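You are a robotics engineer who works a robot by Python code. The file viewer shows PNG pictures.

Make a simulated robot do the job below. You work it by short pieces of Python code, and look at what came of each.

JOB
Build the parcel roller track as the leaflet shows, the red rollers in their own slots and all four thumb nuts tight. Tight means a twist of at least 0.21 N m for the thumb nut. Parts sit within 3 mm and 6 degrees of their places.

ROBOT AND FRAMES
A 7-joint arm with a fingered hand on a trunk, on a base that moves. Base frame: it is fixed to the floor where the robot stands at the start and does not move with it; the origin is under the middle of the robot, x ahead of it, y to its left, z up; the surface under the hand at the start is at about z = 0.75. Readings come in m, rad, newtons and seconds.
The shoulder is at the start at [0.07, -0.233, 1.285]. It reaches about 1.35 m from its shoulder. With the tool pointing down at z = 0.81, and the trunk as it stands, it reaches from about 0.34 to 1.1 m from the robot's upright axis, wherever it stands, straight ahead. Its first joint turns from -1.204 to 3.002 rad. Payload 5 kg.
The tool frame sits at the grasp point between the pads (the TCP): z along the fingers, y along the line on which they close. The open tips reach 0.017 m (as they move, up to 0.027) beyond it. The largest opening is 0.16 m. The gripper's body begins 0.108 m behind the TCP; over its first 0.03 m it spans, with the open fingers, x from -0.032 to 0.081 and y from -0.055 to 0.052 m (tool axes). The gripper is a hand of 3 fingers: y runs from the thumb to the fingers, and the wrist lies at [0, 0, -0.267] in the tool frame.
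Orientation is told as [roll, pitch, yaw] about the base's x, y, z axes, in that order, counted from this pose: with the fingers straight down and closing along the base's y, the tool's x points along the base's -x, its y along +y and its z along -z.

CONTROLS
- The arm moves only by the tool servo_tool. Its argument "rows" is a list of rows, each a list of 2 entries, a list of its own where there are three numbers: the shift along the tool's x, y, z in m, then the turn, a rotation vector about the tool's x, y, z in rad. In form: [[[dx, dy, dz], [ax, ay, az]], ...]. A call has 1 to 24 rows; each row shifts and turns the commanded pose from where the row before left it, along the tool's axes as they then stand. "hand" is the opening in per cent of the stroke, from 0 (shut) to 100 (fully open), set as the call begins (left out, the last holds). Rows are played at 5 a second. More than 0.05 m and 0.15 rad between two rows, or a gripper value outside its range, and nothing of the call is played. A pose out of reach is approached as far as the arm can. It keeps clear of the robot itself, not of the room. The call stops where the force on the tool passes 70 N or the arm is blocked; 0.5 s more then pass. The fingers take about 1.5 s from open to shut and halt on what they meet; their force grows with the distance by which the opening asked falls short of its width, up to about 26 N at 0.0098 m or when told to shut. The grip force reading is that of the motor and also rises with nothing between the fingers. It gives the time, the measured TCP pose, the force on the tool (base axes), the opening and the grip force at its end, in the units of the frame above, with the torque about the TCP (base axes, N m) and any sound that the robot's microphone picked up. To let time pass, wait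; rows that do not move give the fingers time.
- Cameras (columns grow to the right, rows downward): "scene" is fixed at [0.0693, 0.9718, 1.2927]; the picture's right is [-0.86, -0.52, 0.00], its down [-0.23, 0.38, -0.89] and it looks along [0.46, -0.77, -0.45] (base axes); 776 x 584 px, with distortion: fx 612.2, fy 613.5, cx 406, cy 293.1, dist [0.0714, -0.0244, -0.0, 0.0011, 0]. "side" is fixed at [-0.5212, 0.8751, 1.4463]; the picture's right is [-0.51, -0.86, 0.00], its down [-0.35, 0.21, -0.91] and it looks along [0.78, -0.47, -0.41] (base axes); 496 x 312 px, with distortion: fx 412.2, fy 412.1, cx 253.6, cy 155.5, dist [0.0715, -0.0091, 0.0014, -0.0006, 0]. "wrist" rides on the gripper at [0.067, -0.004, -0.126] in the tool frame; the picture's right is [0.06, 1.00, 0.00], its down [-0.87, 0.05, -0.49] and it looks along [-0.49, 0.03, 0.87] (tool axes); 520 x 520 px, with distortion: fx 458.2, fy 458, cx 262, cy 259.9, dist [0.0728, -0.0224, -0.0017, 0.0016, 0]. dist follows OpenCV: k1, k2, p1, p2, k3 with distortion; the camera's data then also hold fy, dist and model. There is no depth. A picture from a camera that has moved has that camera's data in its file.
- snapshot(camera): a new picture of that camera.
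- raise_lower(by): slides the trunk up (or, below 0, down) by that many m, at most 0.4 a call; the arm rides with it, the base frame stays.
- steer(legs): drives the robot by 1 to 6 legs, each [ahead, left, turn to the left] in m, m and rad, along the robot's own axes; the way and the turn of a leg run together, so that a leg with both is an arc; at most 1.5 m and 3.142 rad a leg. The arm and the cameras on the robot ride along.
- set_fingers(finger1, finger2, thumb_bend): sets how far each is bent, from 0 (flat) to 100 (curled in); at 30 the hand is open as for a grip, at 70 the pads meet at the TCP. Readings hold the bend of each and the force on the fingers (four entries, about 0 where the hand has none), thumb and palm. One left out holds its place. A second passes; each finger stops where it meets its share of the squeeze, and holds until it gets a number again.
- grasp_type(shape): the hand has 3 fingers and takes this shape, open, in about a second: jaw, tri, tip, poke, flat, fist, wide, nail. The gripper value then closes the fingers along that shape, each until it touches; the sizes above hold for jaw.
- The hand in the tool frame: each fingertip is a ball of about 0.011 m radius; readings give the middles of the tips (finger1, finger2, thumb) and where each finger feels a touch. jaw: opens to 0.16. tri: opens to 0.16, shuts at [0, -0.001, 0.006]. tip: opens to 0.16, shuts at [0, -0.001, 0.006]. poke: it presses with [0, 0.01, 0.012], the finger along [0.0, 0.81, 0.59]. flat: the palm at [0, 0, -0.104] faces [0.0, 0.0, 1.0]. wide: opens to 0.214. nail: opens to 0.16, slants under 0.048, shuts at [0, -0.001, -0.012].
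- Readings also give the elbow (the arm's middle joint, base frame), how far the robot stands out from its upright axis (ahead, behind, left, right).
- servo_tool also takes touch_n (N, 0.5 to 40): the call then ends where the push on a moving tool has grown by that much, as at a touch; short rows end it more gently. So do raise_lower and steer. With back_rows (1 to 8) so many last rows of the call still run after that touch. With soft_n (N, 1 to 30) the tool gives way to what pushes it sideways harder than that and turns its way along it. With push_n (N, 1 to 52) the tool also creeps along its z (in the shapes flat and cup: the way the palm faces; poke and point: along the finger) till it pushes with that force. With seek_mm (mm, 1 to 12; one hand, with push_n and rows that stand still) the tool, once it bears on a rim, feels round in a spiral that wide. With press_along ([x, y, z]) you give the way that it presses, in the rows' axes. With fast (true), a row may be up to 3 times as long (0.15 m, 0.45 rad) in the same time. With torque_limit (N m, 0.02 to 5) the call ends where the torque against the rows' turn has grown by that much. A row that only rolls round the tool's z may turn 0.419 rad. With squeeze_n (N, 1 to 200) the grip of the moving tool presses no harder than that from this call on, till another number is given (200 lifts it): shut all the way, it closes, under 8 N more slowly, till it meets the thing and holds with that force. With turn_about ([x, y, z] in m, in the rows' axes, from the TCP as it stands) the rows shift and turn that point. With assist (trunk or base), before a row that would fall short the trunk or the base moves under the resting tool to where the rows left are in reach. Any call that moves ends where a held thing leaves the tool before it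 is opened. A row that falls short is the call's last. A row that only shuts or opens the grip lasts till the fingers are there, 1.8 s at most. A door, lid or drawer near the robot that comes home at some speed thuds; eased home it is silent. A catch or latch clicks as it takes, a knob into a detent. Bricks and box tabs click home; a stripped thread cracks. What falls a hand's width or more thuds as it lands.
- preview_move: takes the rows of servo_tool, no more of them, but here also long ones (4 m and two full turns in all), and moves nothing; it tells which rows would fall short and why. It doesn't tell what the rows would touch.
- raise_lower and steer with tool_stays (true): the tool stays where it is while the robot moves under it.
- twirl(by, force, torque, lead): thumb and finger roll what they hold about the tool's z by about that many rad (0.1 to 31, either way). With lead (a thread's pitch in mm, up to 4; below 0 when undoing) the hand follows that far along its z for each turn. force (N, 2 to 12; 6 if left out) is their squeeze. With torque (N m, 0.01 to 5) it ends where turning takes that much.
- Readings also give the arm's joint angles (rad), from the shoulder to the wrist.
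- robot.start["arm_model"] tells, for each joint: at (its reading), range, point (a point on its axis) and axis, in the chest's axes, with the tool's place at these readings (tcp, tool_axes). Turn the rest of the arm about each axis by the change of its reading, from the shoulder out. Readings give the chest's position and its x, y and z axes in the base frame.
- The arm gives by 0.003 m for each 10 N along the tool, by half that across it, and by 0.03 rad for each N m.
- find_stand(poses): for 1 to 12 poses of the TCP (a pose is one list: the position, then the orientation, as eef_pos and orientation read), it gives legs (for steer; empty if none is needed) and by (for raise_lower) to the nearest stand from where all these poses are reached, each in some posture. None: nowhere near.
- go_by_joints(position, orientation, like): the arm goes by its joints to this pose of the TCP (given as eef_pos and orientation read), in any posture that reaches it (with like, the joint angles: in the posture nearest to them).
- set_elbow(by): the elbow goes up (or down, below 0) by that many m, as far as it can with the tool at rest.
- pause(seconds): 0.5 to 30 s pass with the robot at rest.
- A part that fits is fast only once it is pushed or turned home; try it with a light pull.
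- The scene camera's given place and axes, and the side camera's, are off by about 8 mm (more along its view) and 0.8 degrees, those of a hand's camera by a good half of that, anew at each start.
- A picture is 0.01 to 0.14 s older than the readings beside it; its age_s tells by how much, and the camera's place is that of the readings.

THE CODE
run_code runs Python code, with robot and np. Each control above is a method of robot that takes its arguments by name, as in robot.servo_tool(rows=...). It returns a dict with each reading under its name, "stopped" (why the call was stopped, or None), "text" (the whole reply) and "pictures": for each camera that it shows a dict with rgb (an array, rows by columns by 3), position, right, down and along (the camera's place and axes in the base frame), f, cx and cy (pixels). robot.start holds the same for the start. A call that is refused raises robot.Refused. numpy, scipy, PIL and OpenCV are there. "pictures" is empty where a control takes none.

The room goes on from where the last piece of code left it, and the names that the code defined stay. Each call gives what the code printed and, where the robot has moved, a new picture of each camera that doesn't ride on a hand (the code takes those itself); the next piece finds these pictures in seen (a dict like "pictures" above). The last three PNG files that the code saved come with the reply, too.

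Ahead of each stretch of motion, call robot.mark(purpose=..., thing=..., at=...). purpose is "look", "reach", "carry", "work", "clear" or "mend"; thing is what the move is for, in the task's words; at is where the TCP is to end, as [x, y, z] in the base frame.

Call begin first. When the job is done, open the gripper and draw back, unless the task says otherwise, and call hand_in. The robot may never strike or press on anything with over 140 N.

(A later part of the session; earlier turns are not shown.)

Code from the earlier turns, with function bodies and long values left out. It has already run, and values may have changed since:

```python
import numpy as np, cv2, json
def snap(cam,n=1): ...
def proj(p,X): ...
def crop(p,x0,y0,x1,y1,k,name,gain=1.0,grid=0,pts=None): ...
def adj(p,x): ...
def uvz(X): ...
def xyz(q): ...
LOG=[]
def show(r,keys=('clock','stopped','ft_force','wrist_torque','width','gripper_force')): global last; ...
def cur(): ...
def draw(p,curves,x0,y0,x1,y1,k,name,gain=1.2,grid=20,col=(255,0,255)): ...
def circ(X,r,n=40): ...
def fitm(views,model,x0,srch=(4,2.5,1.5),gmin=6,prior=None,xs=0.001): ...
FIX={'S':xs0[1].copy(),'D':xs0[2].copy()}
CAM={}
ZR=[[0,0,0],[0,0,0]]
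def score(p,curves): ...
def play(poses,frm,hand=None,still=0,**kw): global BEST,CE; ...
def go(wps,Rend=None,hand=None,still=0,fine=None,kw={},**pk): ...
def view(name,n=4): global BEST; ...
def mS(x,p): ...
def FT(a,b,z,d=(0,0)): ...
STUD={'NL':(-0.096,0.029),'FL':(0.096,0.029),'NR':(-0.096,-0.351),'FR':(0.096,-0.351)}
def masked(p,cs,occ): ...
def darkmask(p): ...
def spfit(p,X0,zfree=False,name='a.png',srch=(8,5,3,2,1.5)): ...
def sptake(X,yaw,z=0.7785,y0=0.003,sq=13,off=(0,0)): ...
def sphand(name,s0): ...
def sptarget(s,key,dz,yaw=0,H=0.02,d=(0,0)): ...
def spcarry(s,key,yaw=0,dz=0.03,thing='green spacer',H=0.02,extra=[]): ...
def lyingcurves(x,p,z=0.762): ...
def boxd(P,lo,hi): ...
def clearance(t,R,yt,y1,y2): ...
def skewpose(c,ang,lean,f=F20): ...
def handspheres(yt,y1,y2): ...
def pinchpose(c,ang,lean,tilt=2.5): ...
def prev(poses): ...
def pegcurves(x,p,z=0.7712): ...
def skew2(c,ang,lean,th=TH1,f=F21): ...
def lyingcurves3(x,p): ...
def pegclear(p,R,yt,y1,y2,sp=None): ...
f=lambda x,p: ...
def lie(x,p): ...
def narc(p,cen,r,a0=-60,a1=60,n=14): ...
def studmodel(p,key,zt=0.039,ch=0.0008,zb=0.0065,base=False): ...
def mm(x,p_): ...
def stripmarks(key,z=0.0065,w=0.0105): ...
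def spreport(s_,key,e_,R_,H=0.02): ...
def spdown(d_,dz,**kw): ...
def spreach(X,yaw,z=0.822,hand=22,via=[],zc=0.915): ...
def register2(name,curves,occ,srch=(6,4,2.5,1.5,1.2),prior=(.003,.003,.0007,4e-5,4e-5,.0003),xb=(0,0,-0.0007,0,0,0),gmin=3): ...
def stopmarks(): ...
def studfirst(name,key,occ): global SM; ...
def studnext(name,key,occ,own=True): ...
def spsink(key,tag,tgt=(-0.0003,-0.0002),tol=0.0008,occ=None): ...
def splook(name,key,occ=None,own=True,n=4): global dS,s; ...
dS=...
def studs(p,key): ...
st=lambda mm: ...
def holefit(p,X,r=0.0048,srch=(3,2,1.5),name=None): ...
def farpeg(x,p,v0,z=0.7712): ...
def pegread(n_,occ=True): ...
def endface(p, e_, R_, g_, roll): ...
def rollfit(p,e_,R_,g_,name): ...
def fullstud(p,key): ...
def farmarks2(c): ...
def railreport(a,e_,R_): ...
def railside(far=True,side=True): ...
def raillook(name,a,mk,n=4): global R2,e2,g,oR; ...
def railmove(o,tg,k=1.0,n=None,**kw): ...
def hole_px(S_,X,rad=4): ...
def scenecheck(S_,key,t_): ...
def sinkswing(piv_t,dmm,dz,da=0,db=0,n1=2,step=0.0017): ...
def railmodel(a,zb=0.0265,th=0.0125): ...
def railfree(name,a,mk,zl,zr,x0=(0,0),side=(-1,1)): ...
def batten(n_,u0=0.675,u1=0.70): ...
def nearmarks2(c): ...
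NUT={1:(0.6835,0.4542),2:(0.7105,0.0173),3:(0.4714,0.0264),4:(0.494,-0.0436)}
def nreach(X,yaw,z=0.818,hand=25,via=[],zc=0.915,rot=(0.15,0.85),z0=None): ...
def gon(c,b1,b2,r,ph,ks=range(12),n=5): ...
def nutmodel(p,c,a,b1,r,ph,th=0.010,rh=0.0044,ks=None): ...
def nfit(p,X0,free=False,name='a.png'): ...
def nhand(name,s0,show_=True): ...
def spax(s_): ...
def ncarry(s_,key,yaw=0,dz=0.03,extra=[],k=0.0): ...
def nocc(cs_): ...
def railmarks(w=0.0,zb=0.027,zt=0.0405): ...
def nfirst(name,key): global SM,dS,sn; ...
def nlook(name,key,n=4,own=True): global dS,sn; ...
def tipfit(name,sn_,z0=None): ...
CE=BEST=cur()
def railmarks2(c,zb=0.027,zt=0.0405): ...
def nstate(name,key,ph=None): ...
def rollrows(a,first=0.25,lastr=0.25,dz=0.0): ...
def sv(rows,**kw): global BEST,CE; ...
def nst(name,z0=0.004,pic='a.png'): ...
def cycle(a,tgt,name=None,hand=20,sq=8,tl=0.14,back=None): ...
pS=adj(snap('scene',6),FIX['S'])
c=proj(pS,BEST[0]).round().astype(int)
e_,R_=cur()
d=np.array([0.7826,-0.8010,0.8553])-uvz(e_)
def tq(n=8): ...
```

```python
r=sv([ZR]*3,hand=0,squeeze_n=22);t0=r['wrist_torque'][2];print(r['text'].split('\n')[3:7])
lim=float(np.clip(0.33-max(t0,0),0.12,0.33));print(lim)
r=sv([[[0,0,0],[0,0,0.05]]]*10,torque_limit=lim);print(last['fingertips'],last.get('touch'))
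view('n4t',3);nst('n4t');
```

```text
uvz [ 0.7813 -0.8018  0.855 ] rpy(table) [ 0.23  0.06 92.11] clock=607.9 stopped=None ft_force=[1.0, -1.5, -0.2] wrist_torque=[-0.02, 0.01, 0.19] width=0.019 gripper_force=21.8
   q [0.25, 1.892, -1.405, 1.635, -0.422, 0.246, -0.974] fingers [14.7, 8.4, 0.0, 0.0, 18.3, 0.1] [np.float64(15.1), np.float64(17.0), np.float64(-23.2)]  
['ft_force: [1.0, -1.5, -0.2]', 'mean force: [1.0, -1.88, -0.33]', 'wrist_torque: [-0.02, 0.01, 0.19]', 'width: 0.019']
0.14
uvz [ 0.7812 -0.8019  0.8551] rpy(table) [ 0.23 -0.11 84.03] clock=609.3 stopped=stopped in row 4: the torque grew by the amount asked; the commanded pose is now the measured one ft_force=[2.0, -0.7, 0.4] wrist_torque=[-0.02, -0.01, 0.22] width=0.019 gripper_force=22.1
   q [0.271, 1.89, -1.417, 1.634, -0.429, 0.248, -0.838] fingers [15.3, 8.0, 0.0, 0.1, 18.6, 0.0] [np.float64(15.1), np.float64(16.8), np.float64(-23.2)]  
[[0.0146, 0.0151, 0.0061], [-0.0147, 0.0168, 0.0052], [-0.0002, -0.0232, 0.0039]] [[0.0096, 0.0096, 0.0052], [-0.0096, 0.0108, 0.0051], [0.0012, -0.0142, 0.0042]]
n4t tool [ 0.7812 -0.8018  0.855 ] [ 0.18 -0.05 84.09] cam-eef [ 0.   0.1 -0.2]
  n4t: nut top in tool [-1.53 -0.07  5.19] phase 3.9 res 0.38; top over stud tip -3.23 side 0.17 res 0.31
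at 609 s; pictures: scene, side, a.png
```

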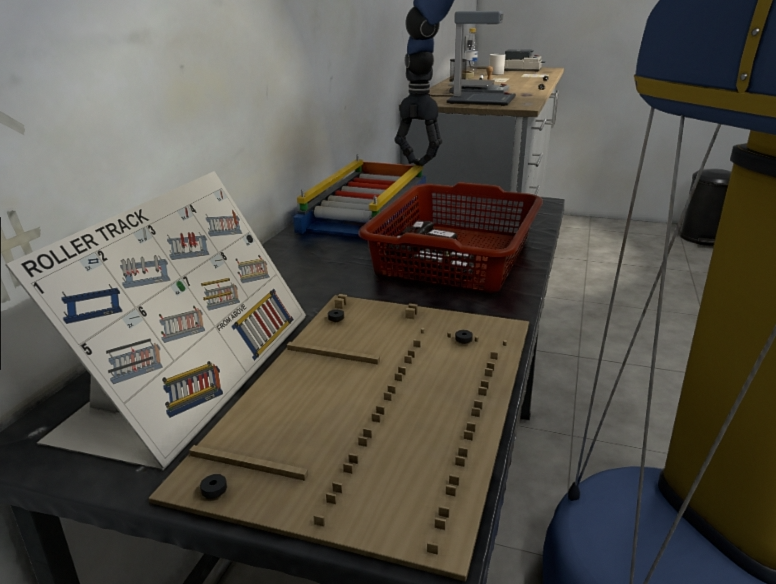

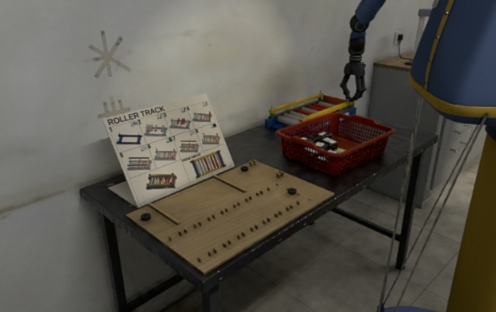

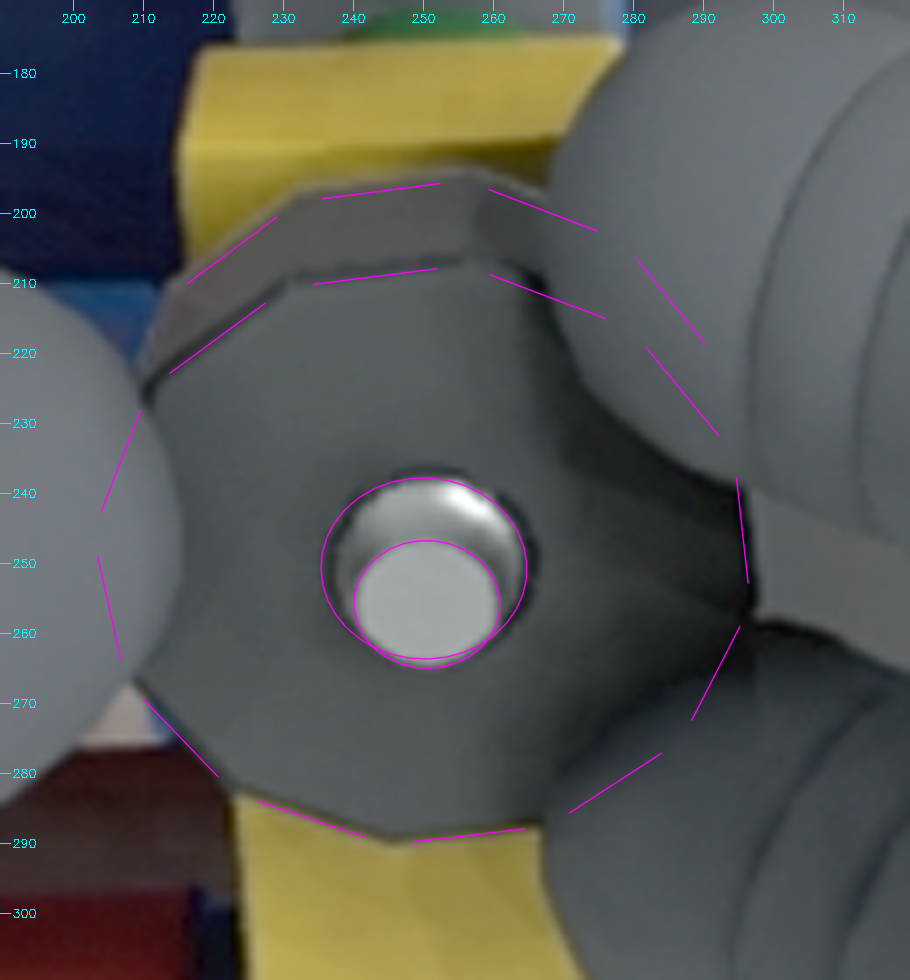

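```python
r=sv([[[0,0,0],[0,0,0.035]]]*2+[ZR]);print(last['fingertips'],last.get('touch'))
view('n4u',3);nst('n4u');
```

```text
uvz [ 0.7811 -0.802   0.855 ] rpy(table) [-0.11 -0.34 79.91] clock=610.0 stopped=None ft_force=[3.1, -2.0, -0.2] wrist_torque=[-0.01, 0.01, 0.34] width=0.019 gripper_force=21.5
   q [0.284, 1.892, -1.429, 1.635, -0.426, 0.244, -0.77] fingers [16.5, 8.0, 0.1, 0.1, 20.1, 0.1] [np.float64(14.4), np.float64(16.8), np.float64(-23.2)]  
[[0.0151, 0.0144, 0.0062], [-0.0147, 0.0168, 0.0052], [-0.0002, -0.0232, 0.0039]] [[0.0085, 0.0099, 0.0064], [-0.0098, 0.01, 0.0053], [-0.0001, -0.0134, 0.0033]]
n4u tool [ 0.7813 -0.8017  0.8553] [-0.1  -0.32 79.91] cam-eef [0.4 0.7 0.6]
  n4u: nut top in tool [-1.27  0.18  4.43] phase 1.8 res 0.30; top over stud tip -2.98 side -0.12 res 0.38
at 610 s; pictures: scene, side, a.png
```

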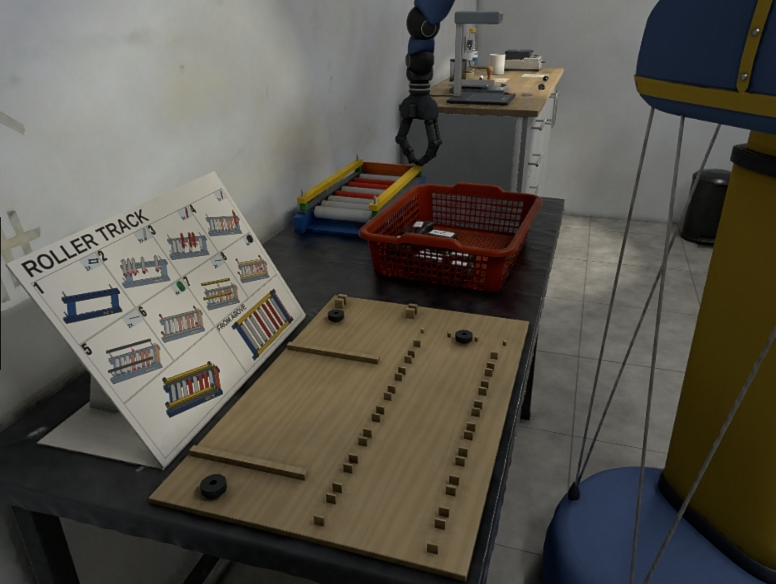

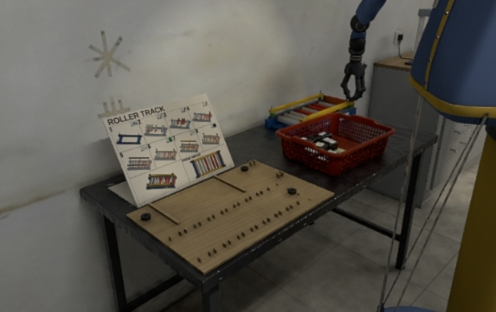

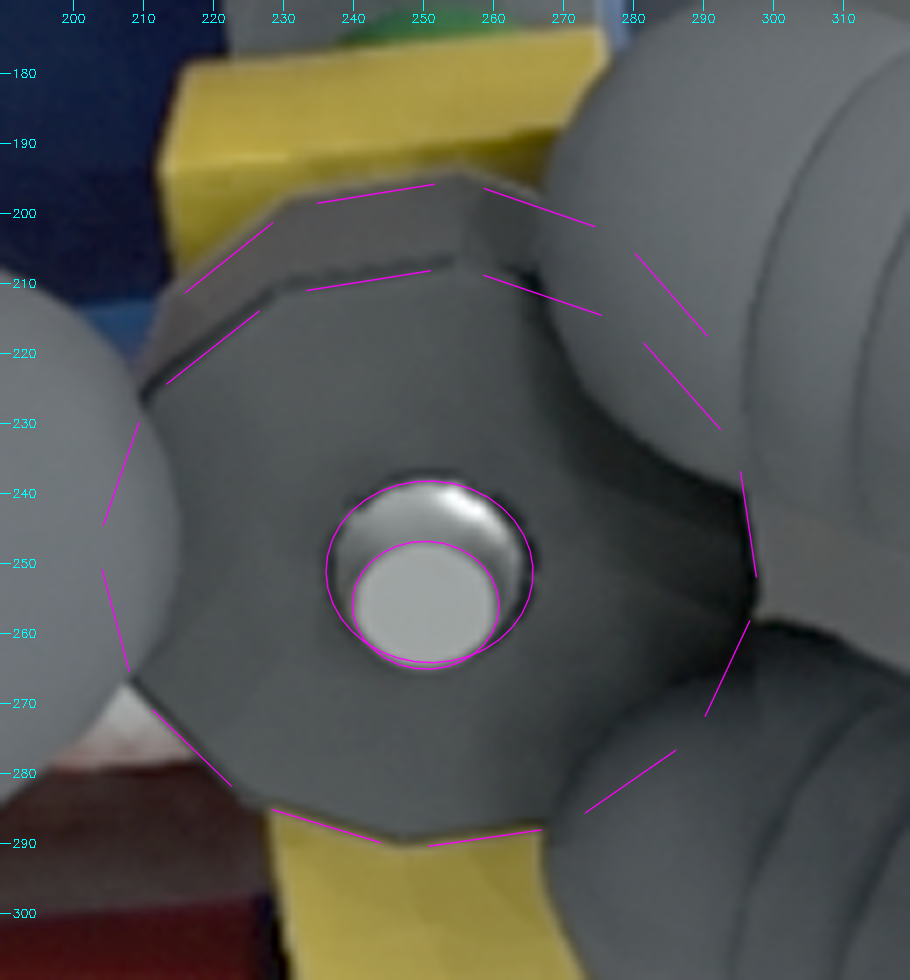

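```python
pS2=adj(snap('scene',4),FIX['S'])
def scenenut(p,k):
    X0=xyz([*NUT[k],0.775])
    m=lambda x,p:[circ([x[0],x[1],X0[2]],0.0146,40),narc(p,np.array([x[0],x[1],X0[2]-0.01]),0.0146,-70,70,16)]
    b=max((score(p,m(X0+xyz([a,b,0]),p)),a,b) for a in np.arange(-8,8.1,1)*1e-3 for b in np.arange(-6,12.1,1)*1e-3)
    x,er,fr=fitm(p,m,(X0+xyz([b[1],b[2],0]))[:2],(2,1.5),gmin=3);return uvz([x[0],x[1],X0[2]])
NUT2={}
for k in(1,2,3):NUT2[k]=scenenut(pS2,k);print(k,NUT[k],NUT2[k])
robot.mark(purpose='clear',thing='black thumb nut',at=list(BEST[0]+[0,0,0.06]))
sv([ZR],hand=24)
nreach(xyz(NUT2[3]),0,hand=24,z=0.816)
p=view('n3a',4);XN=nfit(p,xyz(NUT2[3]),name='b.png');crop(p,0,0,520,520,2,'a.png',1.4,40)
```

```text
1 (0.6835, 0.4542) [0.6844 0.4588 0.775 ]
2 (0.7105, 0.0173) [0.7083 0.025  0.775 ]
3 (0.4714, 0.0264) [0.4706 0.0341 0.775 ]
uvz [ 0.7808 -0.8019  0.8556] rpy(table) [-0.06 -0.34 79.45] clock=611.3 stopped=None ft_force=[-0.5, -0.2, -0.4] wrist_torque=[0.01, 0.02, 0.01] width=0.0407 gripper_force=0.1
   q [0.284, 1.892, -1.431, 1.635, -0.426, 0.246, -0.759] fingers [0.0, 0.1, 0.0, 0.0, 0.1, 0.1] [np.float64(31.5), np.float64(29.7), np.float64(-30.8)]  
preview: every row is in reach
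uvz [0.4725 0.0331 0.8132] rpy(table) [-0.11  0.17  0.04] clock=617.3 stopped=None ft_force=[-0.1, 0.5, 0.7] wrist_torque=[-0.02, -0.02, 0.0] width=0.0404 gripper_force=0.1
  rows 24 err mm [ 1.9  1.5 -2.8] deg [-0.11  0.17  0.04] q [1.372, 0.557, -2.018, 2.136, -1.182, -0.435, 2.222]
  fingers [0.0, 0.1, 0.0, 0.0, 0.1, 0.1] 
n3a tool [0.4719 0.0331 0.8132] [-0.11  0.14  0.06] cam-eef [-1.2 -0.1 -0. ]
nut [0.4699 0.0306 0.775 ] R 14.82 phase 13.7 th 9.8 hole r 4.23 0.09 1.0
at 617 s; pictures: scene, side, b.png, a.png
```

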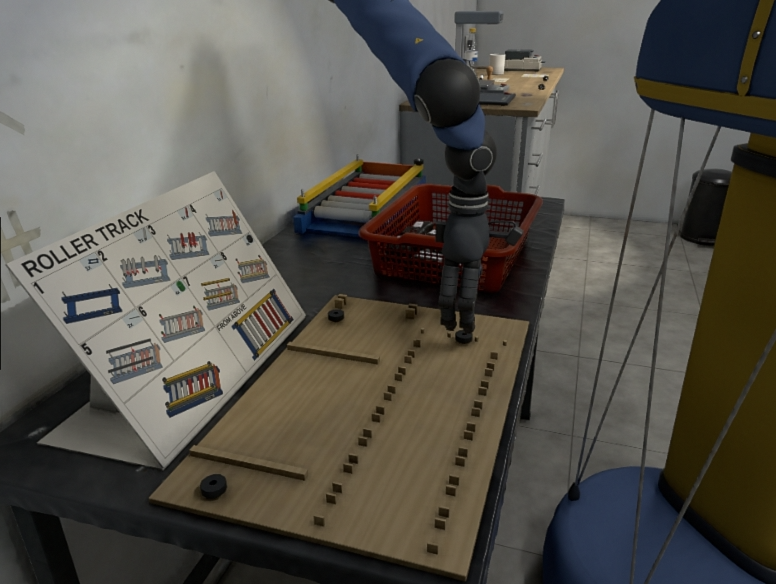

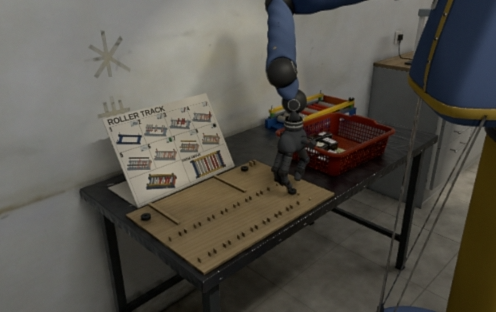

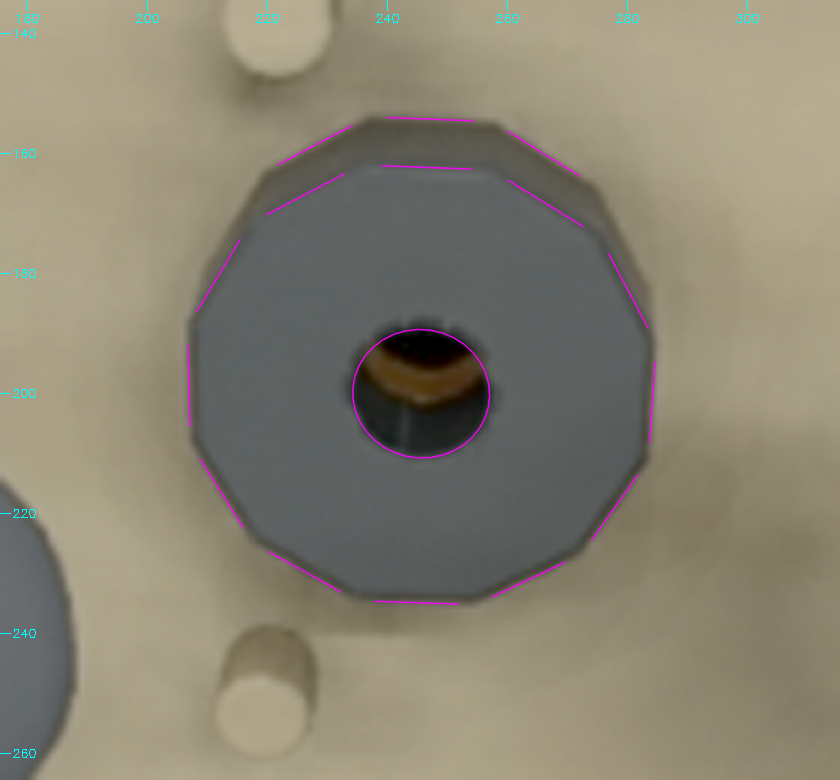

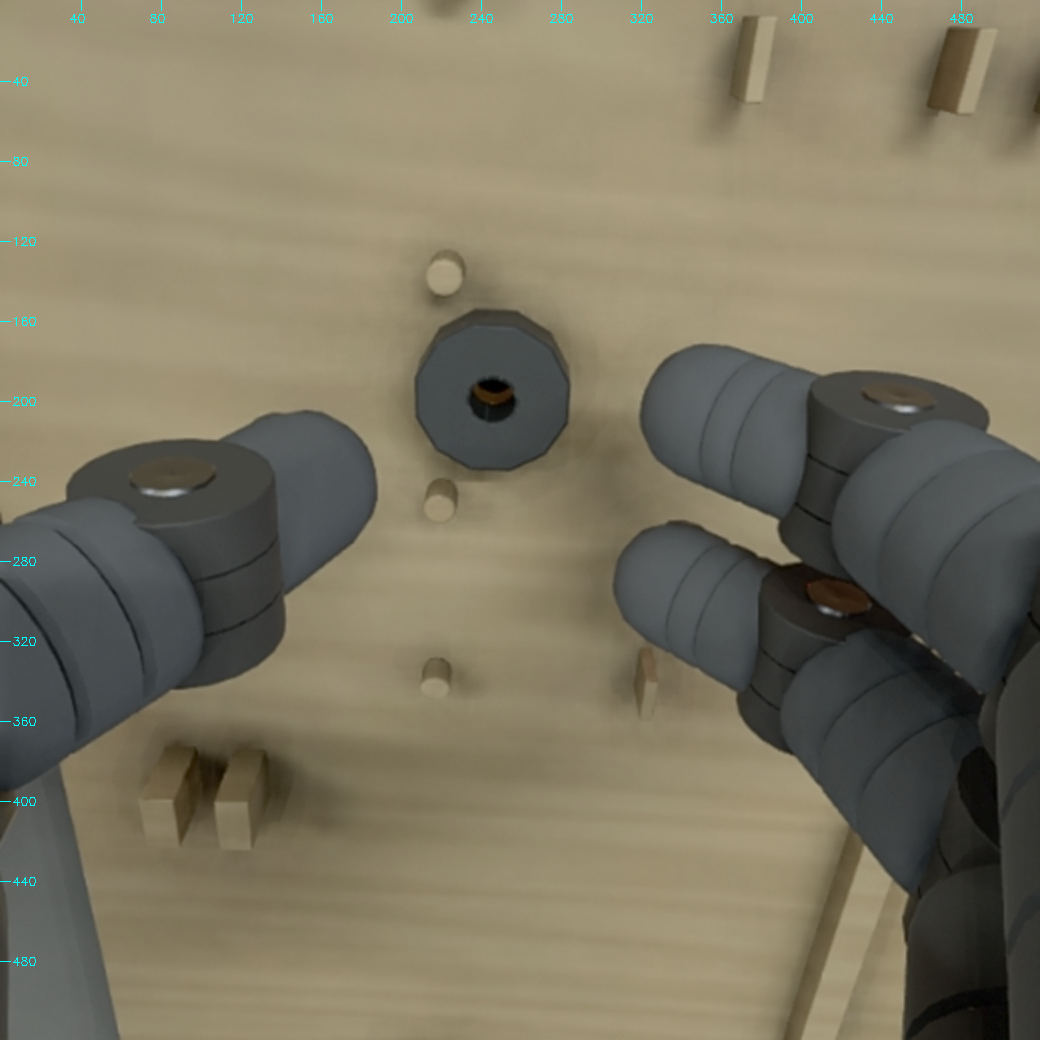

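```python
sptake(XN,0,z=0.7795,y0=0.0025)
p=view('n3b',4);sn,cs_=nhand('n3b',[0,0.002,0.004,0,0,0]);draw(p,cs_,120,120,420,380,3,'a.png',1.6,20)
```

```text
uvz [0.4718 0.0284 0.779 ] rpy(table) [-0.11  0.06  0.04] clock=618.4 stopped=None ft_force=[0.2, -0.4, -0.3] wrist_torque=[0.0, -0.03, 0.02] width=0.0404 gripper_force=0.0
  rows 4 err mm [ 1.9  0.3 -0.5] deg [-0.11  0.06  0.04] q [1.328, 0.555, -2.044, 2.093, -1.136, -0.471, 2.173]
  fingers [0.0, 0.1, 0.0, 0.1, 0.0, 0.0] 
n3b tool [0.4713 0.0282 0.7794] [-0.08  0.12 -0.01] cam-eef [-0.9 -0.3  0.8]
nut top in tool mm [1.08 2.41 4.94] tilt [0.  0.5] phase -16.0 0.12 1.0
at 618 s; pictures: scene, side, a.png
```

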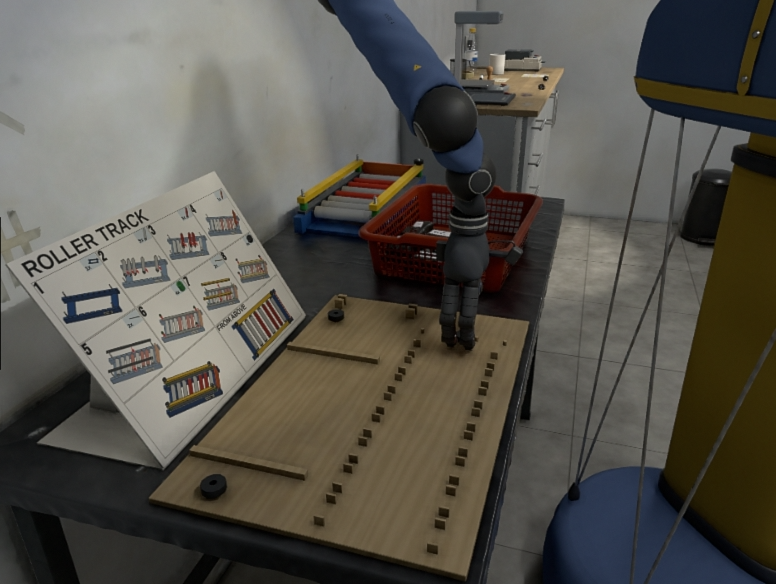

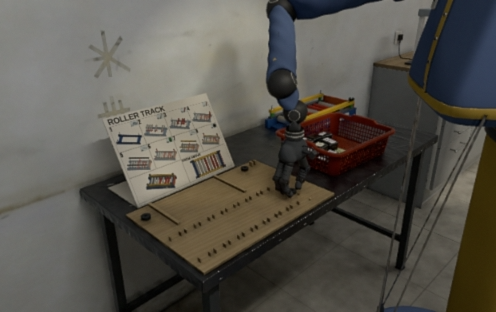

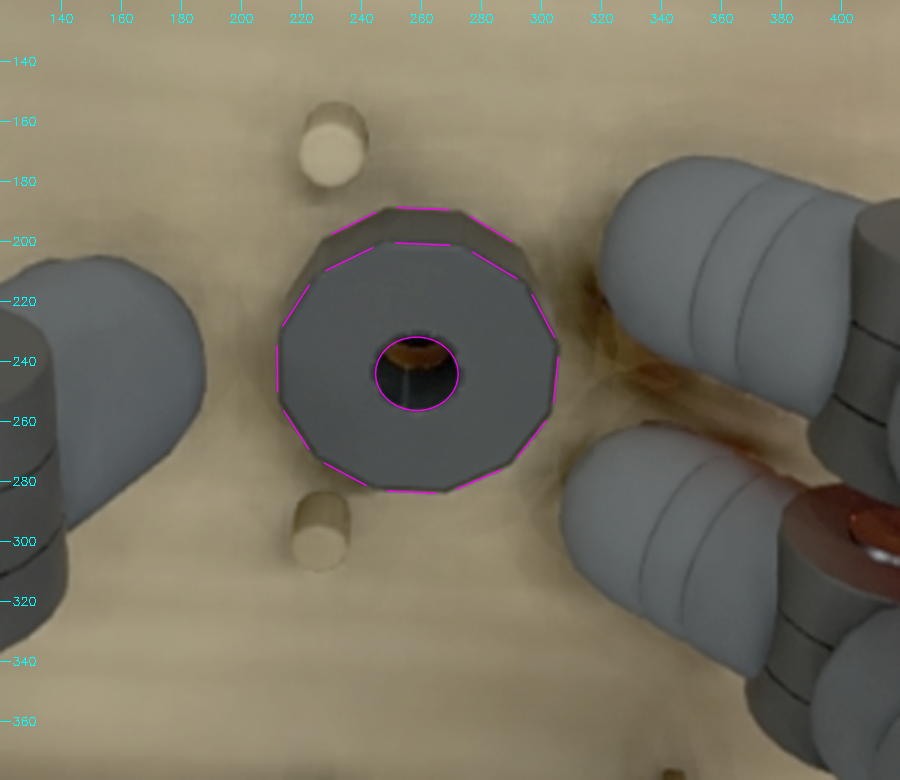

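```python
r=play([(BEST[0]+xyz([-0.0007,0,-0.0010]),BEST[1])],BEST,0,5,squeeze_n=7)
print(r['fingertips'],r.get('touch'))
p=view('n3c',4);sn,cs_=nhand('n3c',sn);draw(p,cs_,150,150,360,330,5,'a.png',1.6,20)
```

```text
uvz [0.4712 0.0278 0.7793] rpy(table) [-0.11  0.17  0.04] clock=620.1 stopped=None ft_force=[-0.8, 0.2, 0.6] wrist_torque=[-0.01, 0.04, -0.02] width=0.0196 gripper_force=5.2
  rows 6 err mm [ 0.6 -0.4  0.9] deg [-0.04  0.05  0.05] q [1.326, 0.555, -2.044, 2.093, -1.134, -0.475, 2.173]
  fingers [2.0, 1.7, 0.0, 0.2, 4.0, 0.1] 
[[0.0152, 0.0214, 0.007], [-0.0148, 0.0208, 0.0058], [0.0002, -0.02, 0.0043]] [[0.0079, 0.0162, 0.0063], [-0.0097, 0.0141, 0.0057], [0.0012, -0.0094, 0.0054]]
n3c tool [0.4715 0.0277 0.7792] [-0.08  0.15  0.05] cam-eef [ 0.5 -0.2 -0.3]
nut top in tool mm [-0.12  3.6   4.23] tilt [-0.6 -1.3] phase -14.6 0.13 1.0
at 620 s; pictures: scene, side, a.png
```

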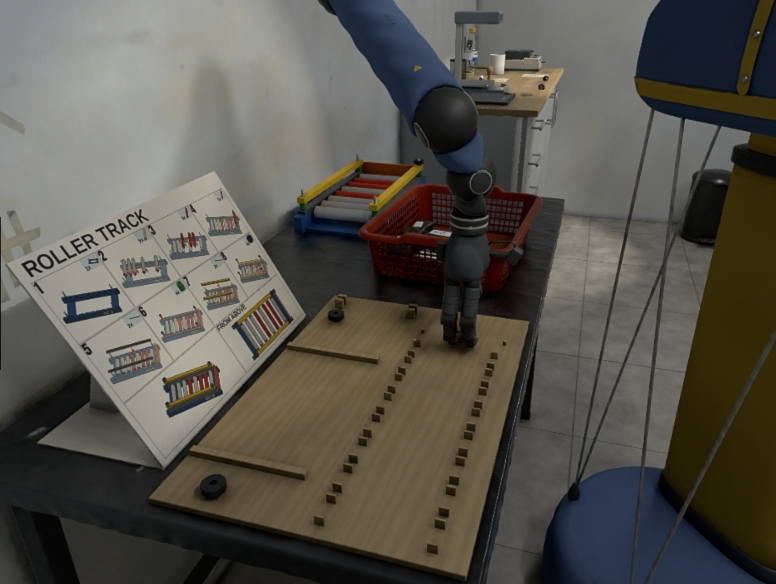

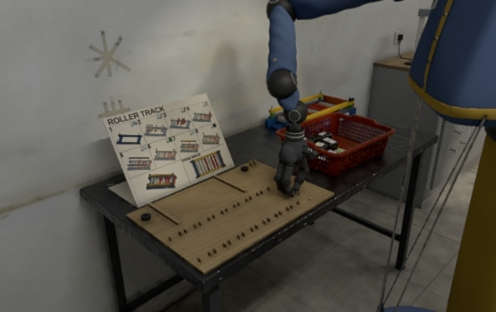

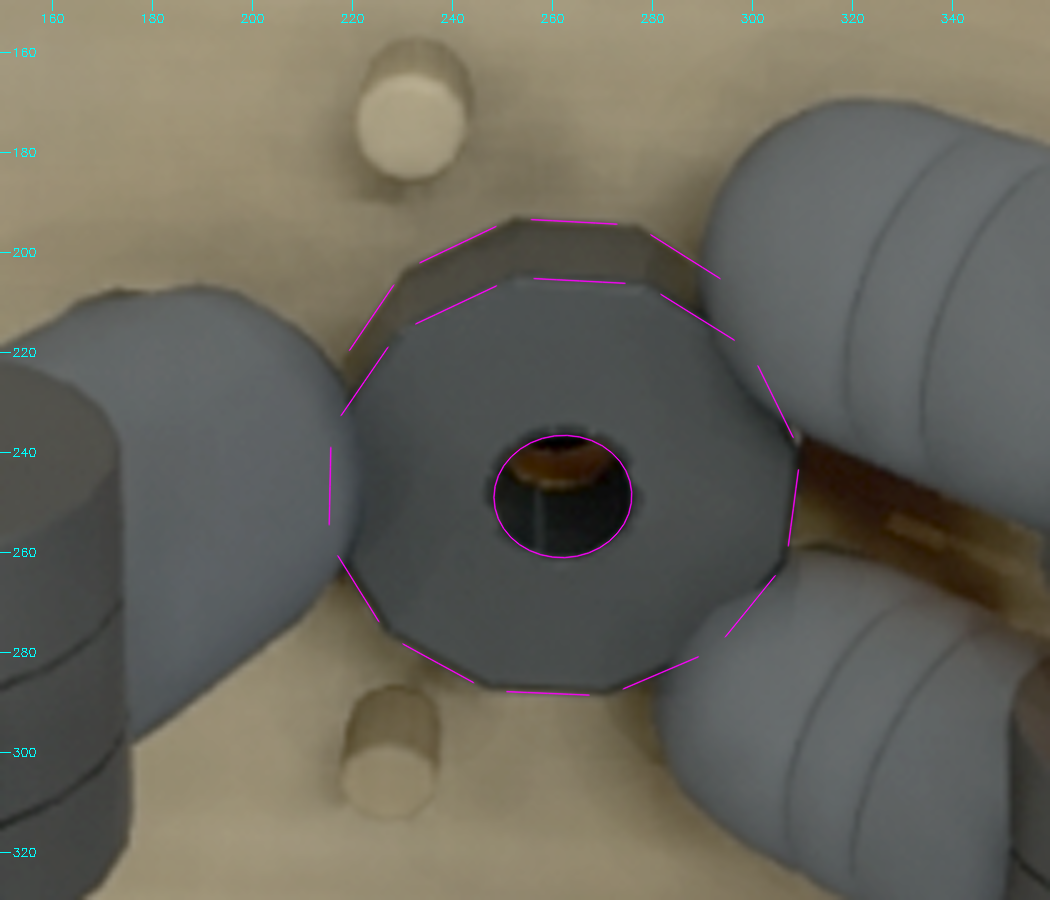

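```python
robot.mark(purpose='carry',thing='black thumb nut',at=list(FT(*STUD['FR'],0.06+0.009)))
b=uvz(BEST[0]);go([b+[0,0,0.022]],None,fine=True,acc=0.006)
print(last['fingertips'],last.get('touch'))
p=view('n3d',4);sn,cs_=nhand('n3d',sn);draw(p,cs_,150,150,360,330,5,'a.png',1.6,20)
```

```text
uvz [0.4713 0.0263 0.8017] rpy(table) [-0.    0.17  0.04] clock=621.4 stopped=None ft_force=[0.5, 0.0, 0.1] wrist_torque=[0.02, -0.06, 0.02] width=0.0193 gripper_force=6.8
  rows 4 err mm [-0.2 -1.4  0.5] deg [ 0.08  0.02 -0.01] q [1.353, 0.562, -2.028, 2.129, -1.166, -0.457, 2.208]
  fingers [2.6, 2.4, 0.1, 0.0, 5.3, 0.1] 
[[0.0147, 0.0212, 0.0063], [-0.015, 0.0201, 0.0059], [0.0002, -0.02, 0.0043]] [[0.0075, 0.0147, 0.0061], [-0.0098, 0.0132, 0.006], [0.0009, -0.0108, 0.0049]]
n3d tool [0.4704 0.0265 0.802 ] [-0.01  0.18  0.03] cam-eef [-1.7  0.3  0.7]
nut top in tool mm [-0.05  3.22  4.06] tilt [ 0.  -0.4] phase -13.8 0.1 0.97
at 621 s; pictures: scene, side, a.png
```

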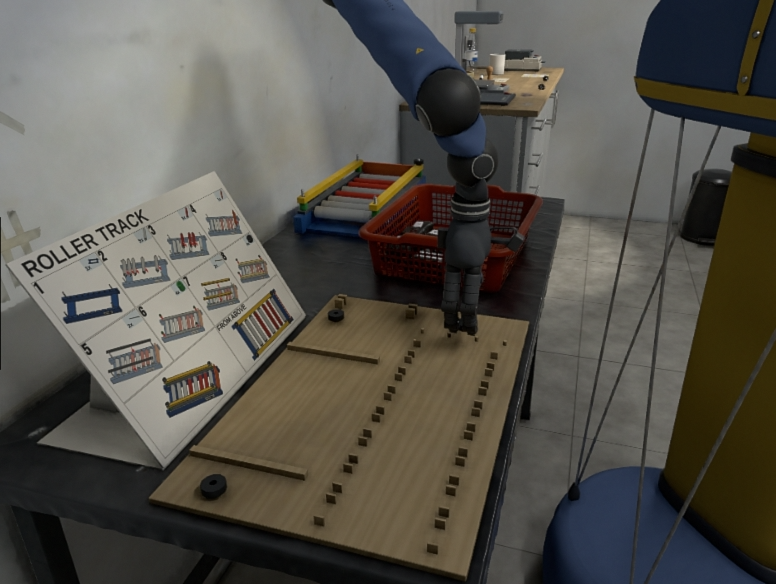

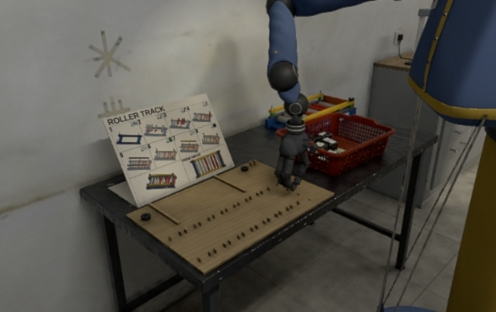

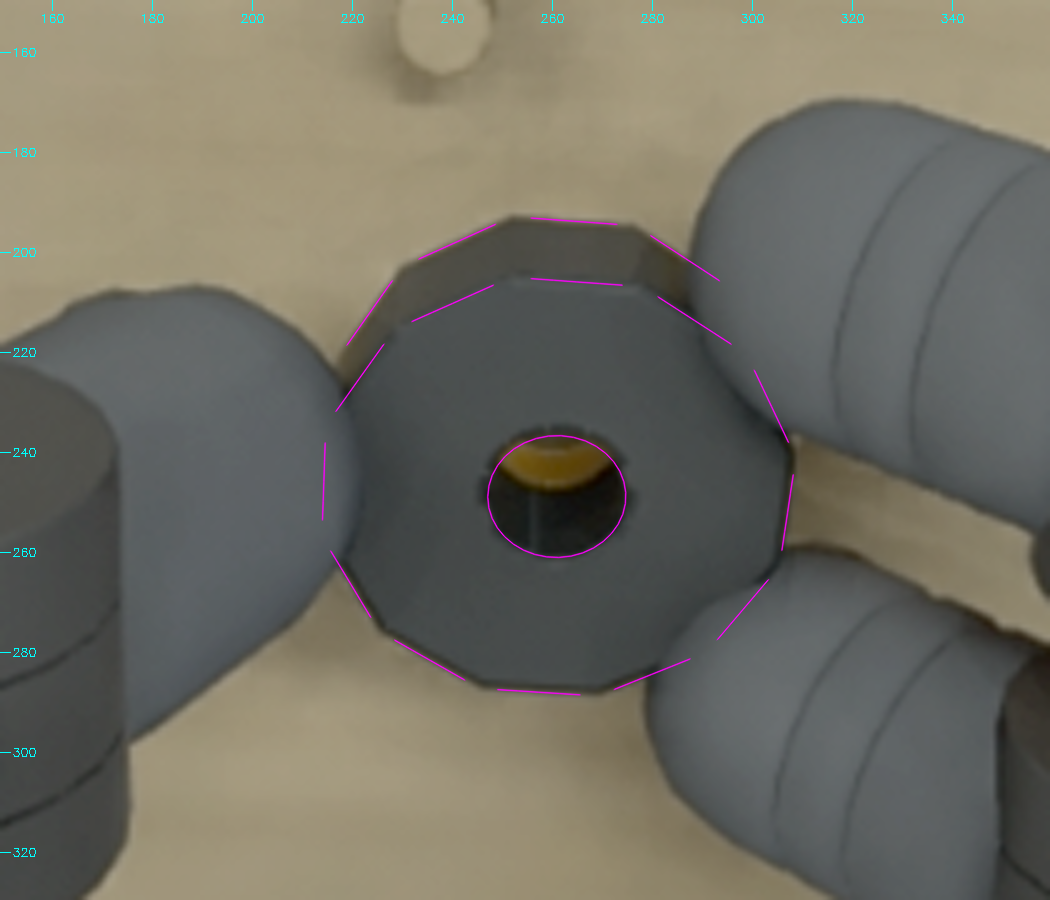

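```python
ncarry(sn,'FR',0,0.028)
p=view('n3e',4);print(last['fingertips'],last['text'].split('joints allow')[1][:60],last['elbow'],uvz(last['elbow']))
nfirst('n3e','FR')
```

```text
preview: every row is in reach
uvz [ 0.9713 -0.8089  0.9032] rpy(table) [-0.29 -0.06 -0.02] clock=627.5 stopped=None ft_force=[0.2, -0.7, -0.3] wrist_torque=[-0.02, -0.03, 0.0] width=0.0187 gripper_force=7.5
  rows 25 err mm [-3.  -2.7  0.8] deg [-0.29 -0.06 -0.02] q [1.566, 1.66, -2.021, 1.094, -1.154, 0.192, 0.168]
  fingers [2.8, 3.5, 0.0, 0.1, 5.7, 0.0] 
n3e tool [ 0.9711 -0.8096  0.9033] [-0.29 -0.05 -0.02] cam-eef [-0.3 -1.4  0.1]
[[0.0148, 0.0196, 0.0061], [-0.015, 0.0201, 0.0059], [0.0002, -0.02, 0.0043]]  a turn about the tool's z of: [2.793, -3.142]
trunk travel  [0.7412, -0.6119, 1.4284] [ 0.5657 -0.777   1.4284]
nut top in tool mm [-0.57  3.15  4.59] tilt [0.2 0.2] phase -13.2 0.12 0.94
register: shift mm [ 1.04 -0.42 -0.65] rot deg [ 0.  0. -0.] res 0.15 n 21
  marks 18
  bottom rel. stud tip mm [-1.6  -3.8  27.71] tilt deg [-0.2 -0.1]
at 627 s; pictures: scene, side, a.png, b.png
```

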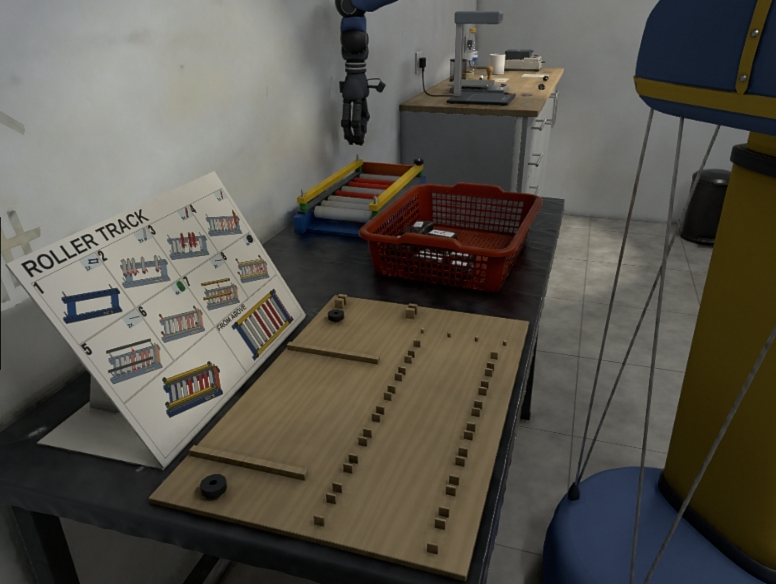

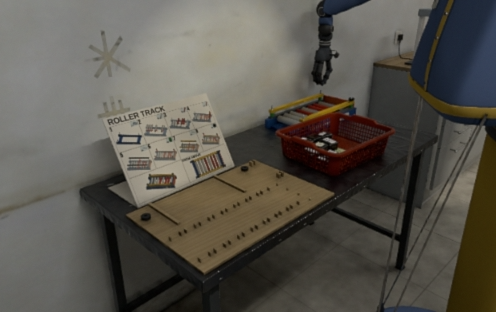

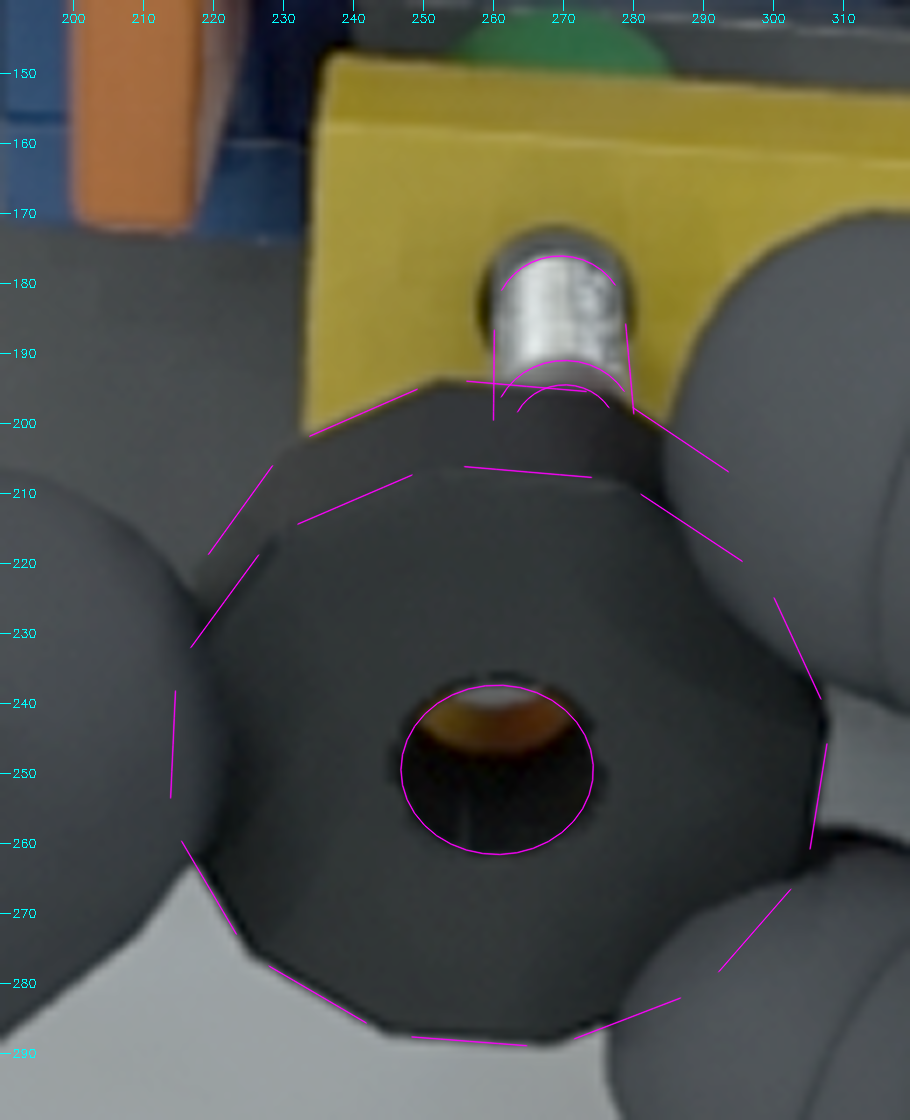

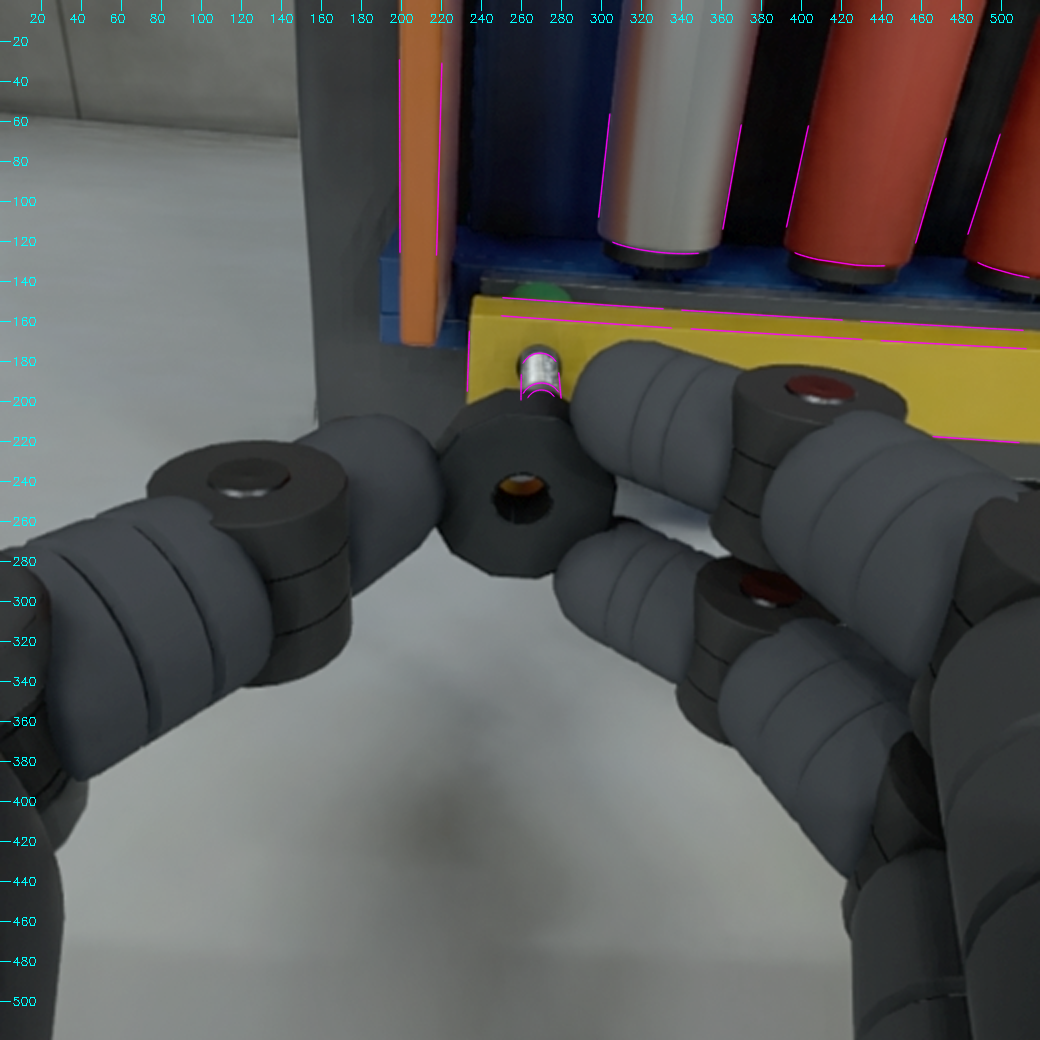

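```python
spdown(dS-[0.0002,0,0],0.002);nlook('n3f','FR')
```

```text
uvz [ 0.9747 -0.8062  0.8789] rpy(table) [-0.52 -0.17  0.04] clock=628.7 stopped=None ft_force=[0.2, 0.1, 0.6] wrist_torque=[-0.01, 0.01, 0.0] width=0.0188 gripper_force=6.9
  rows 4 err mm [ 1.8 -0.5  1.4] deg [-0.23 -0.12  0.05] q [1.527, 1.632, -2.065, 1.086, -1.08, 0.23, 0.202]
  fingers [2.8, 3.6, 0.1, 0.0, 5.8, 0.0] 
n3f tool [ 0.9744 -0.8058  0.8787] [-0.43 -0.18  0.05] cam-eef [-0.6  0.9 -0.4]
nut top in tool mm [-0.54  3.08  4.49] tilt [-0.2  0.2] phase -13.5 0.17 0.95
register: shift mm [ 0.01  0.24 -0.35] rot deg [ 0.001  0.001 -0.058] res 0.1 n 214
  bottom rel. stud tip mm [0.81 0.54 3.54] tilt deg [ 0.3 -0.3]
  tool axis at tip height rel. stud mm [ 0.19 -2.51 13.85]
at 629 s; pictures: scene, side, a.png, b.png
```

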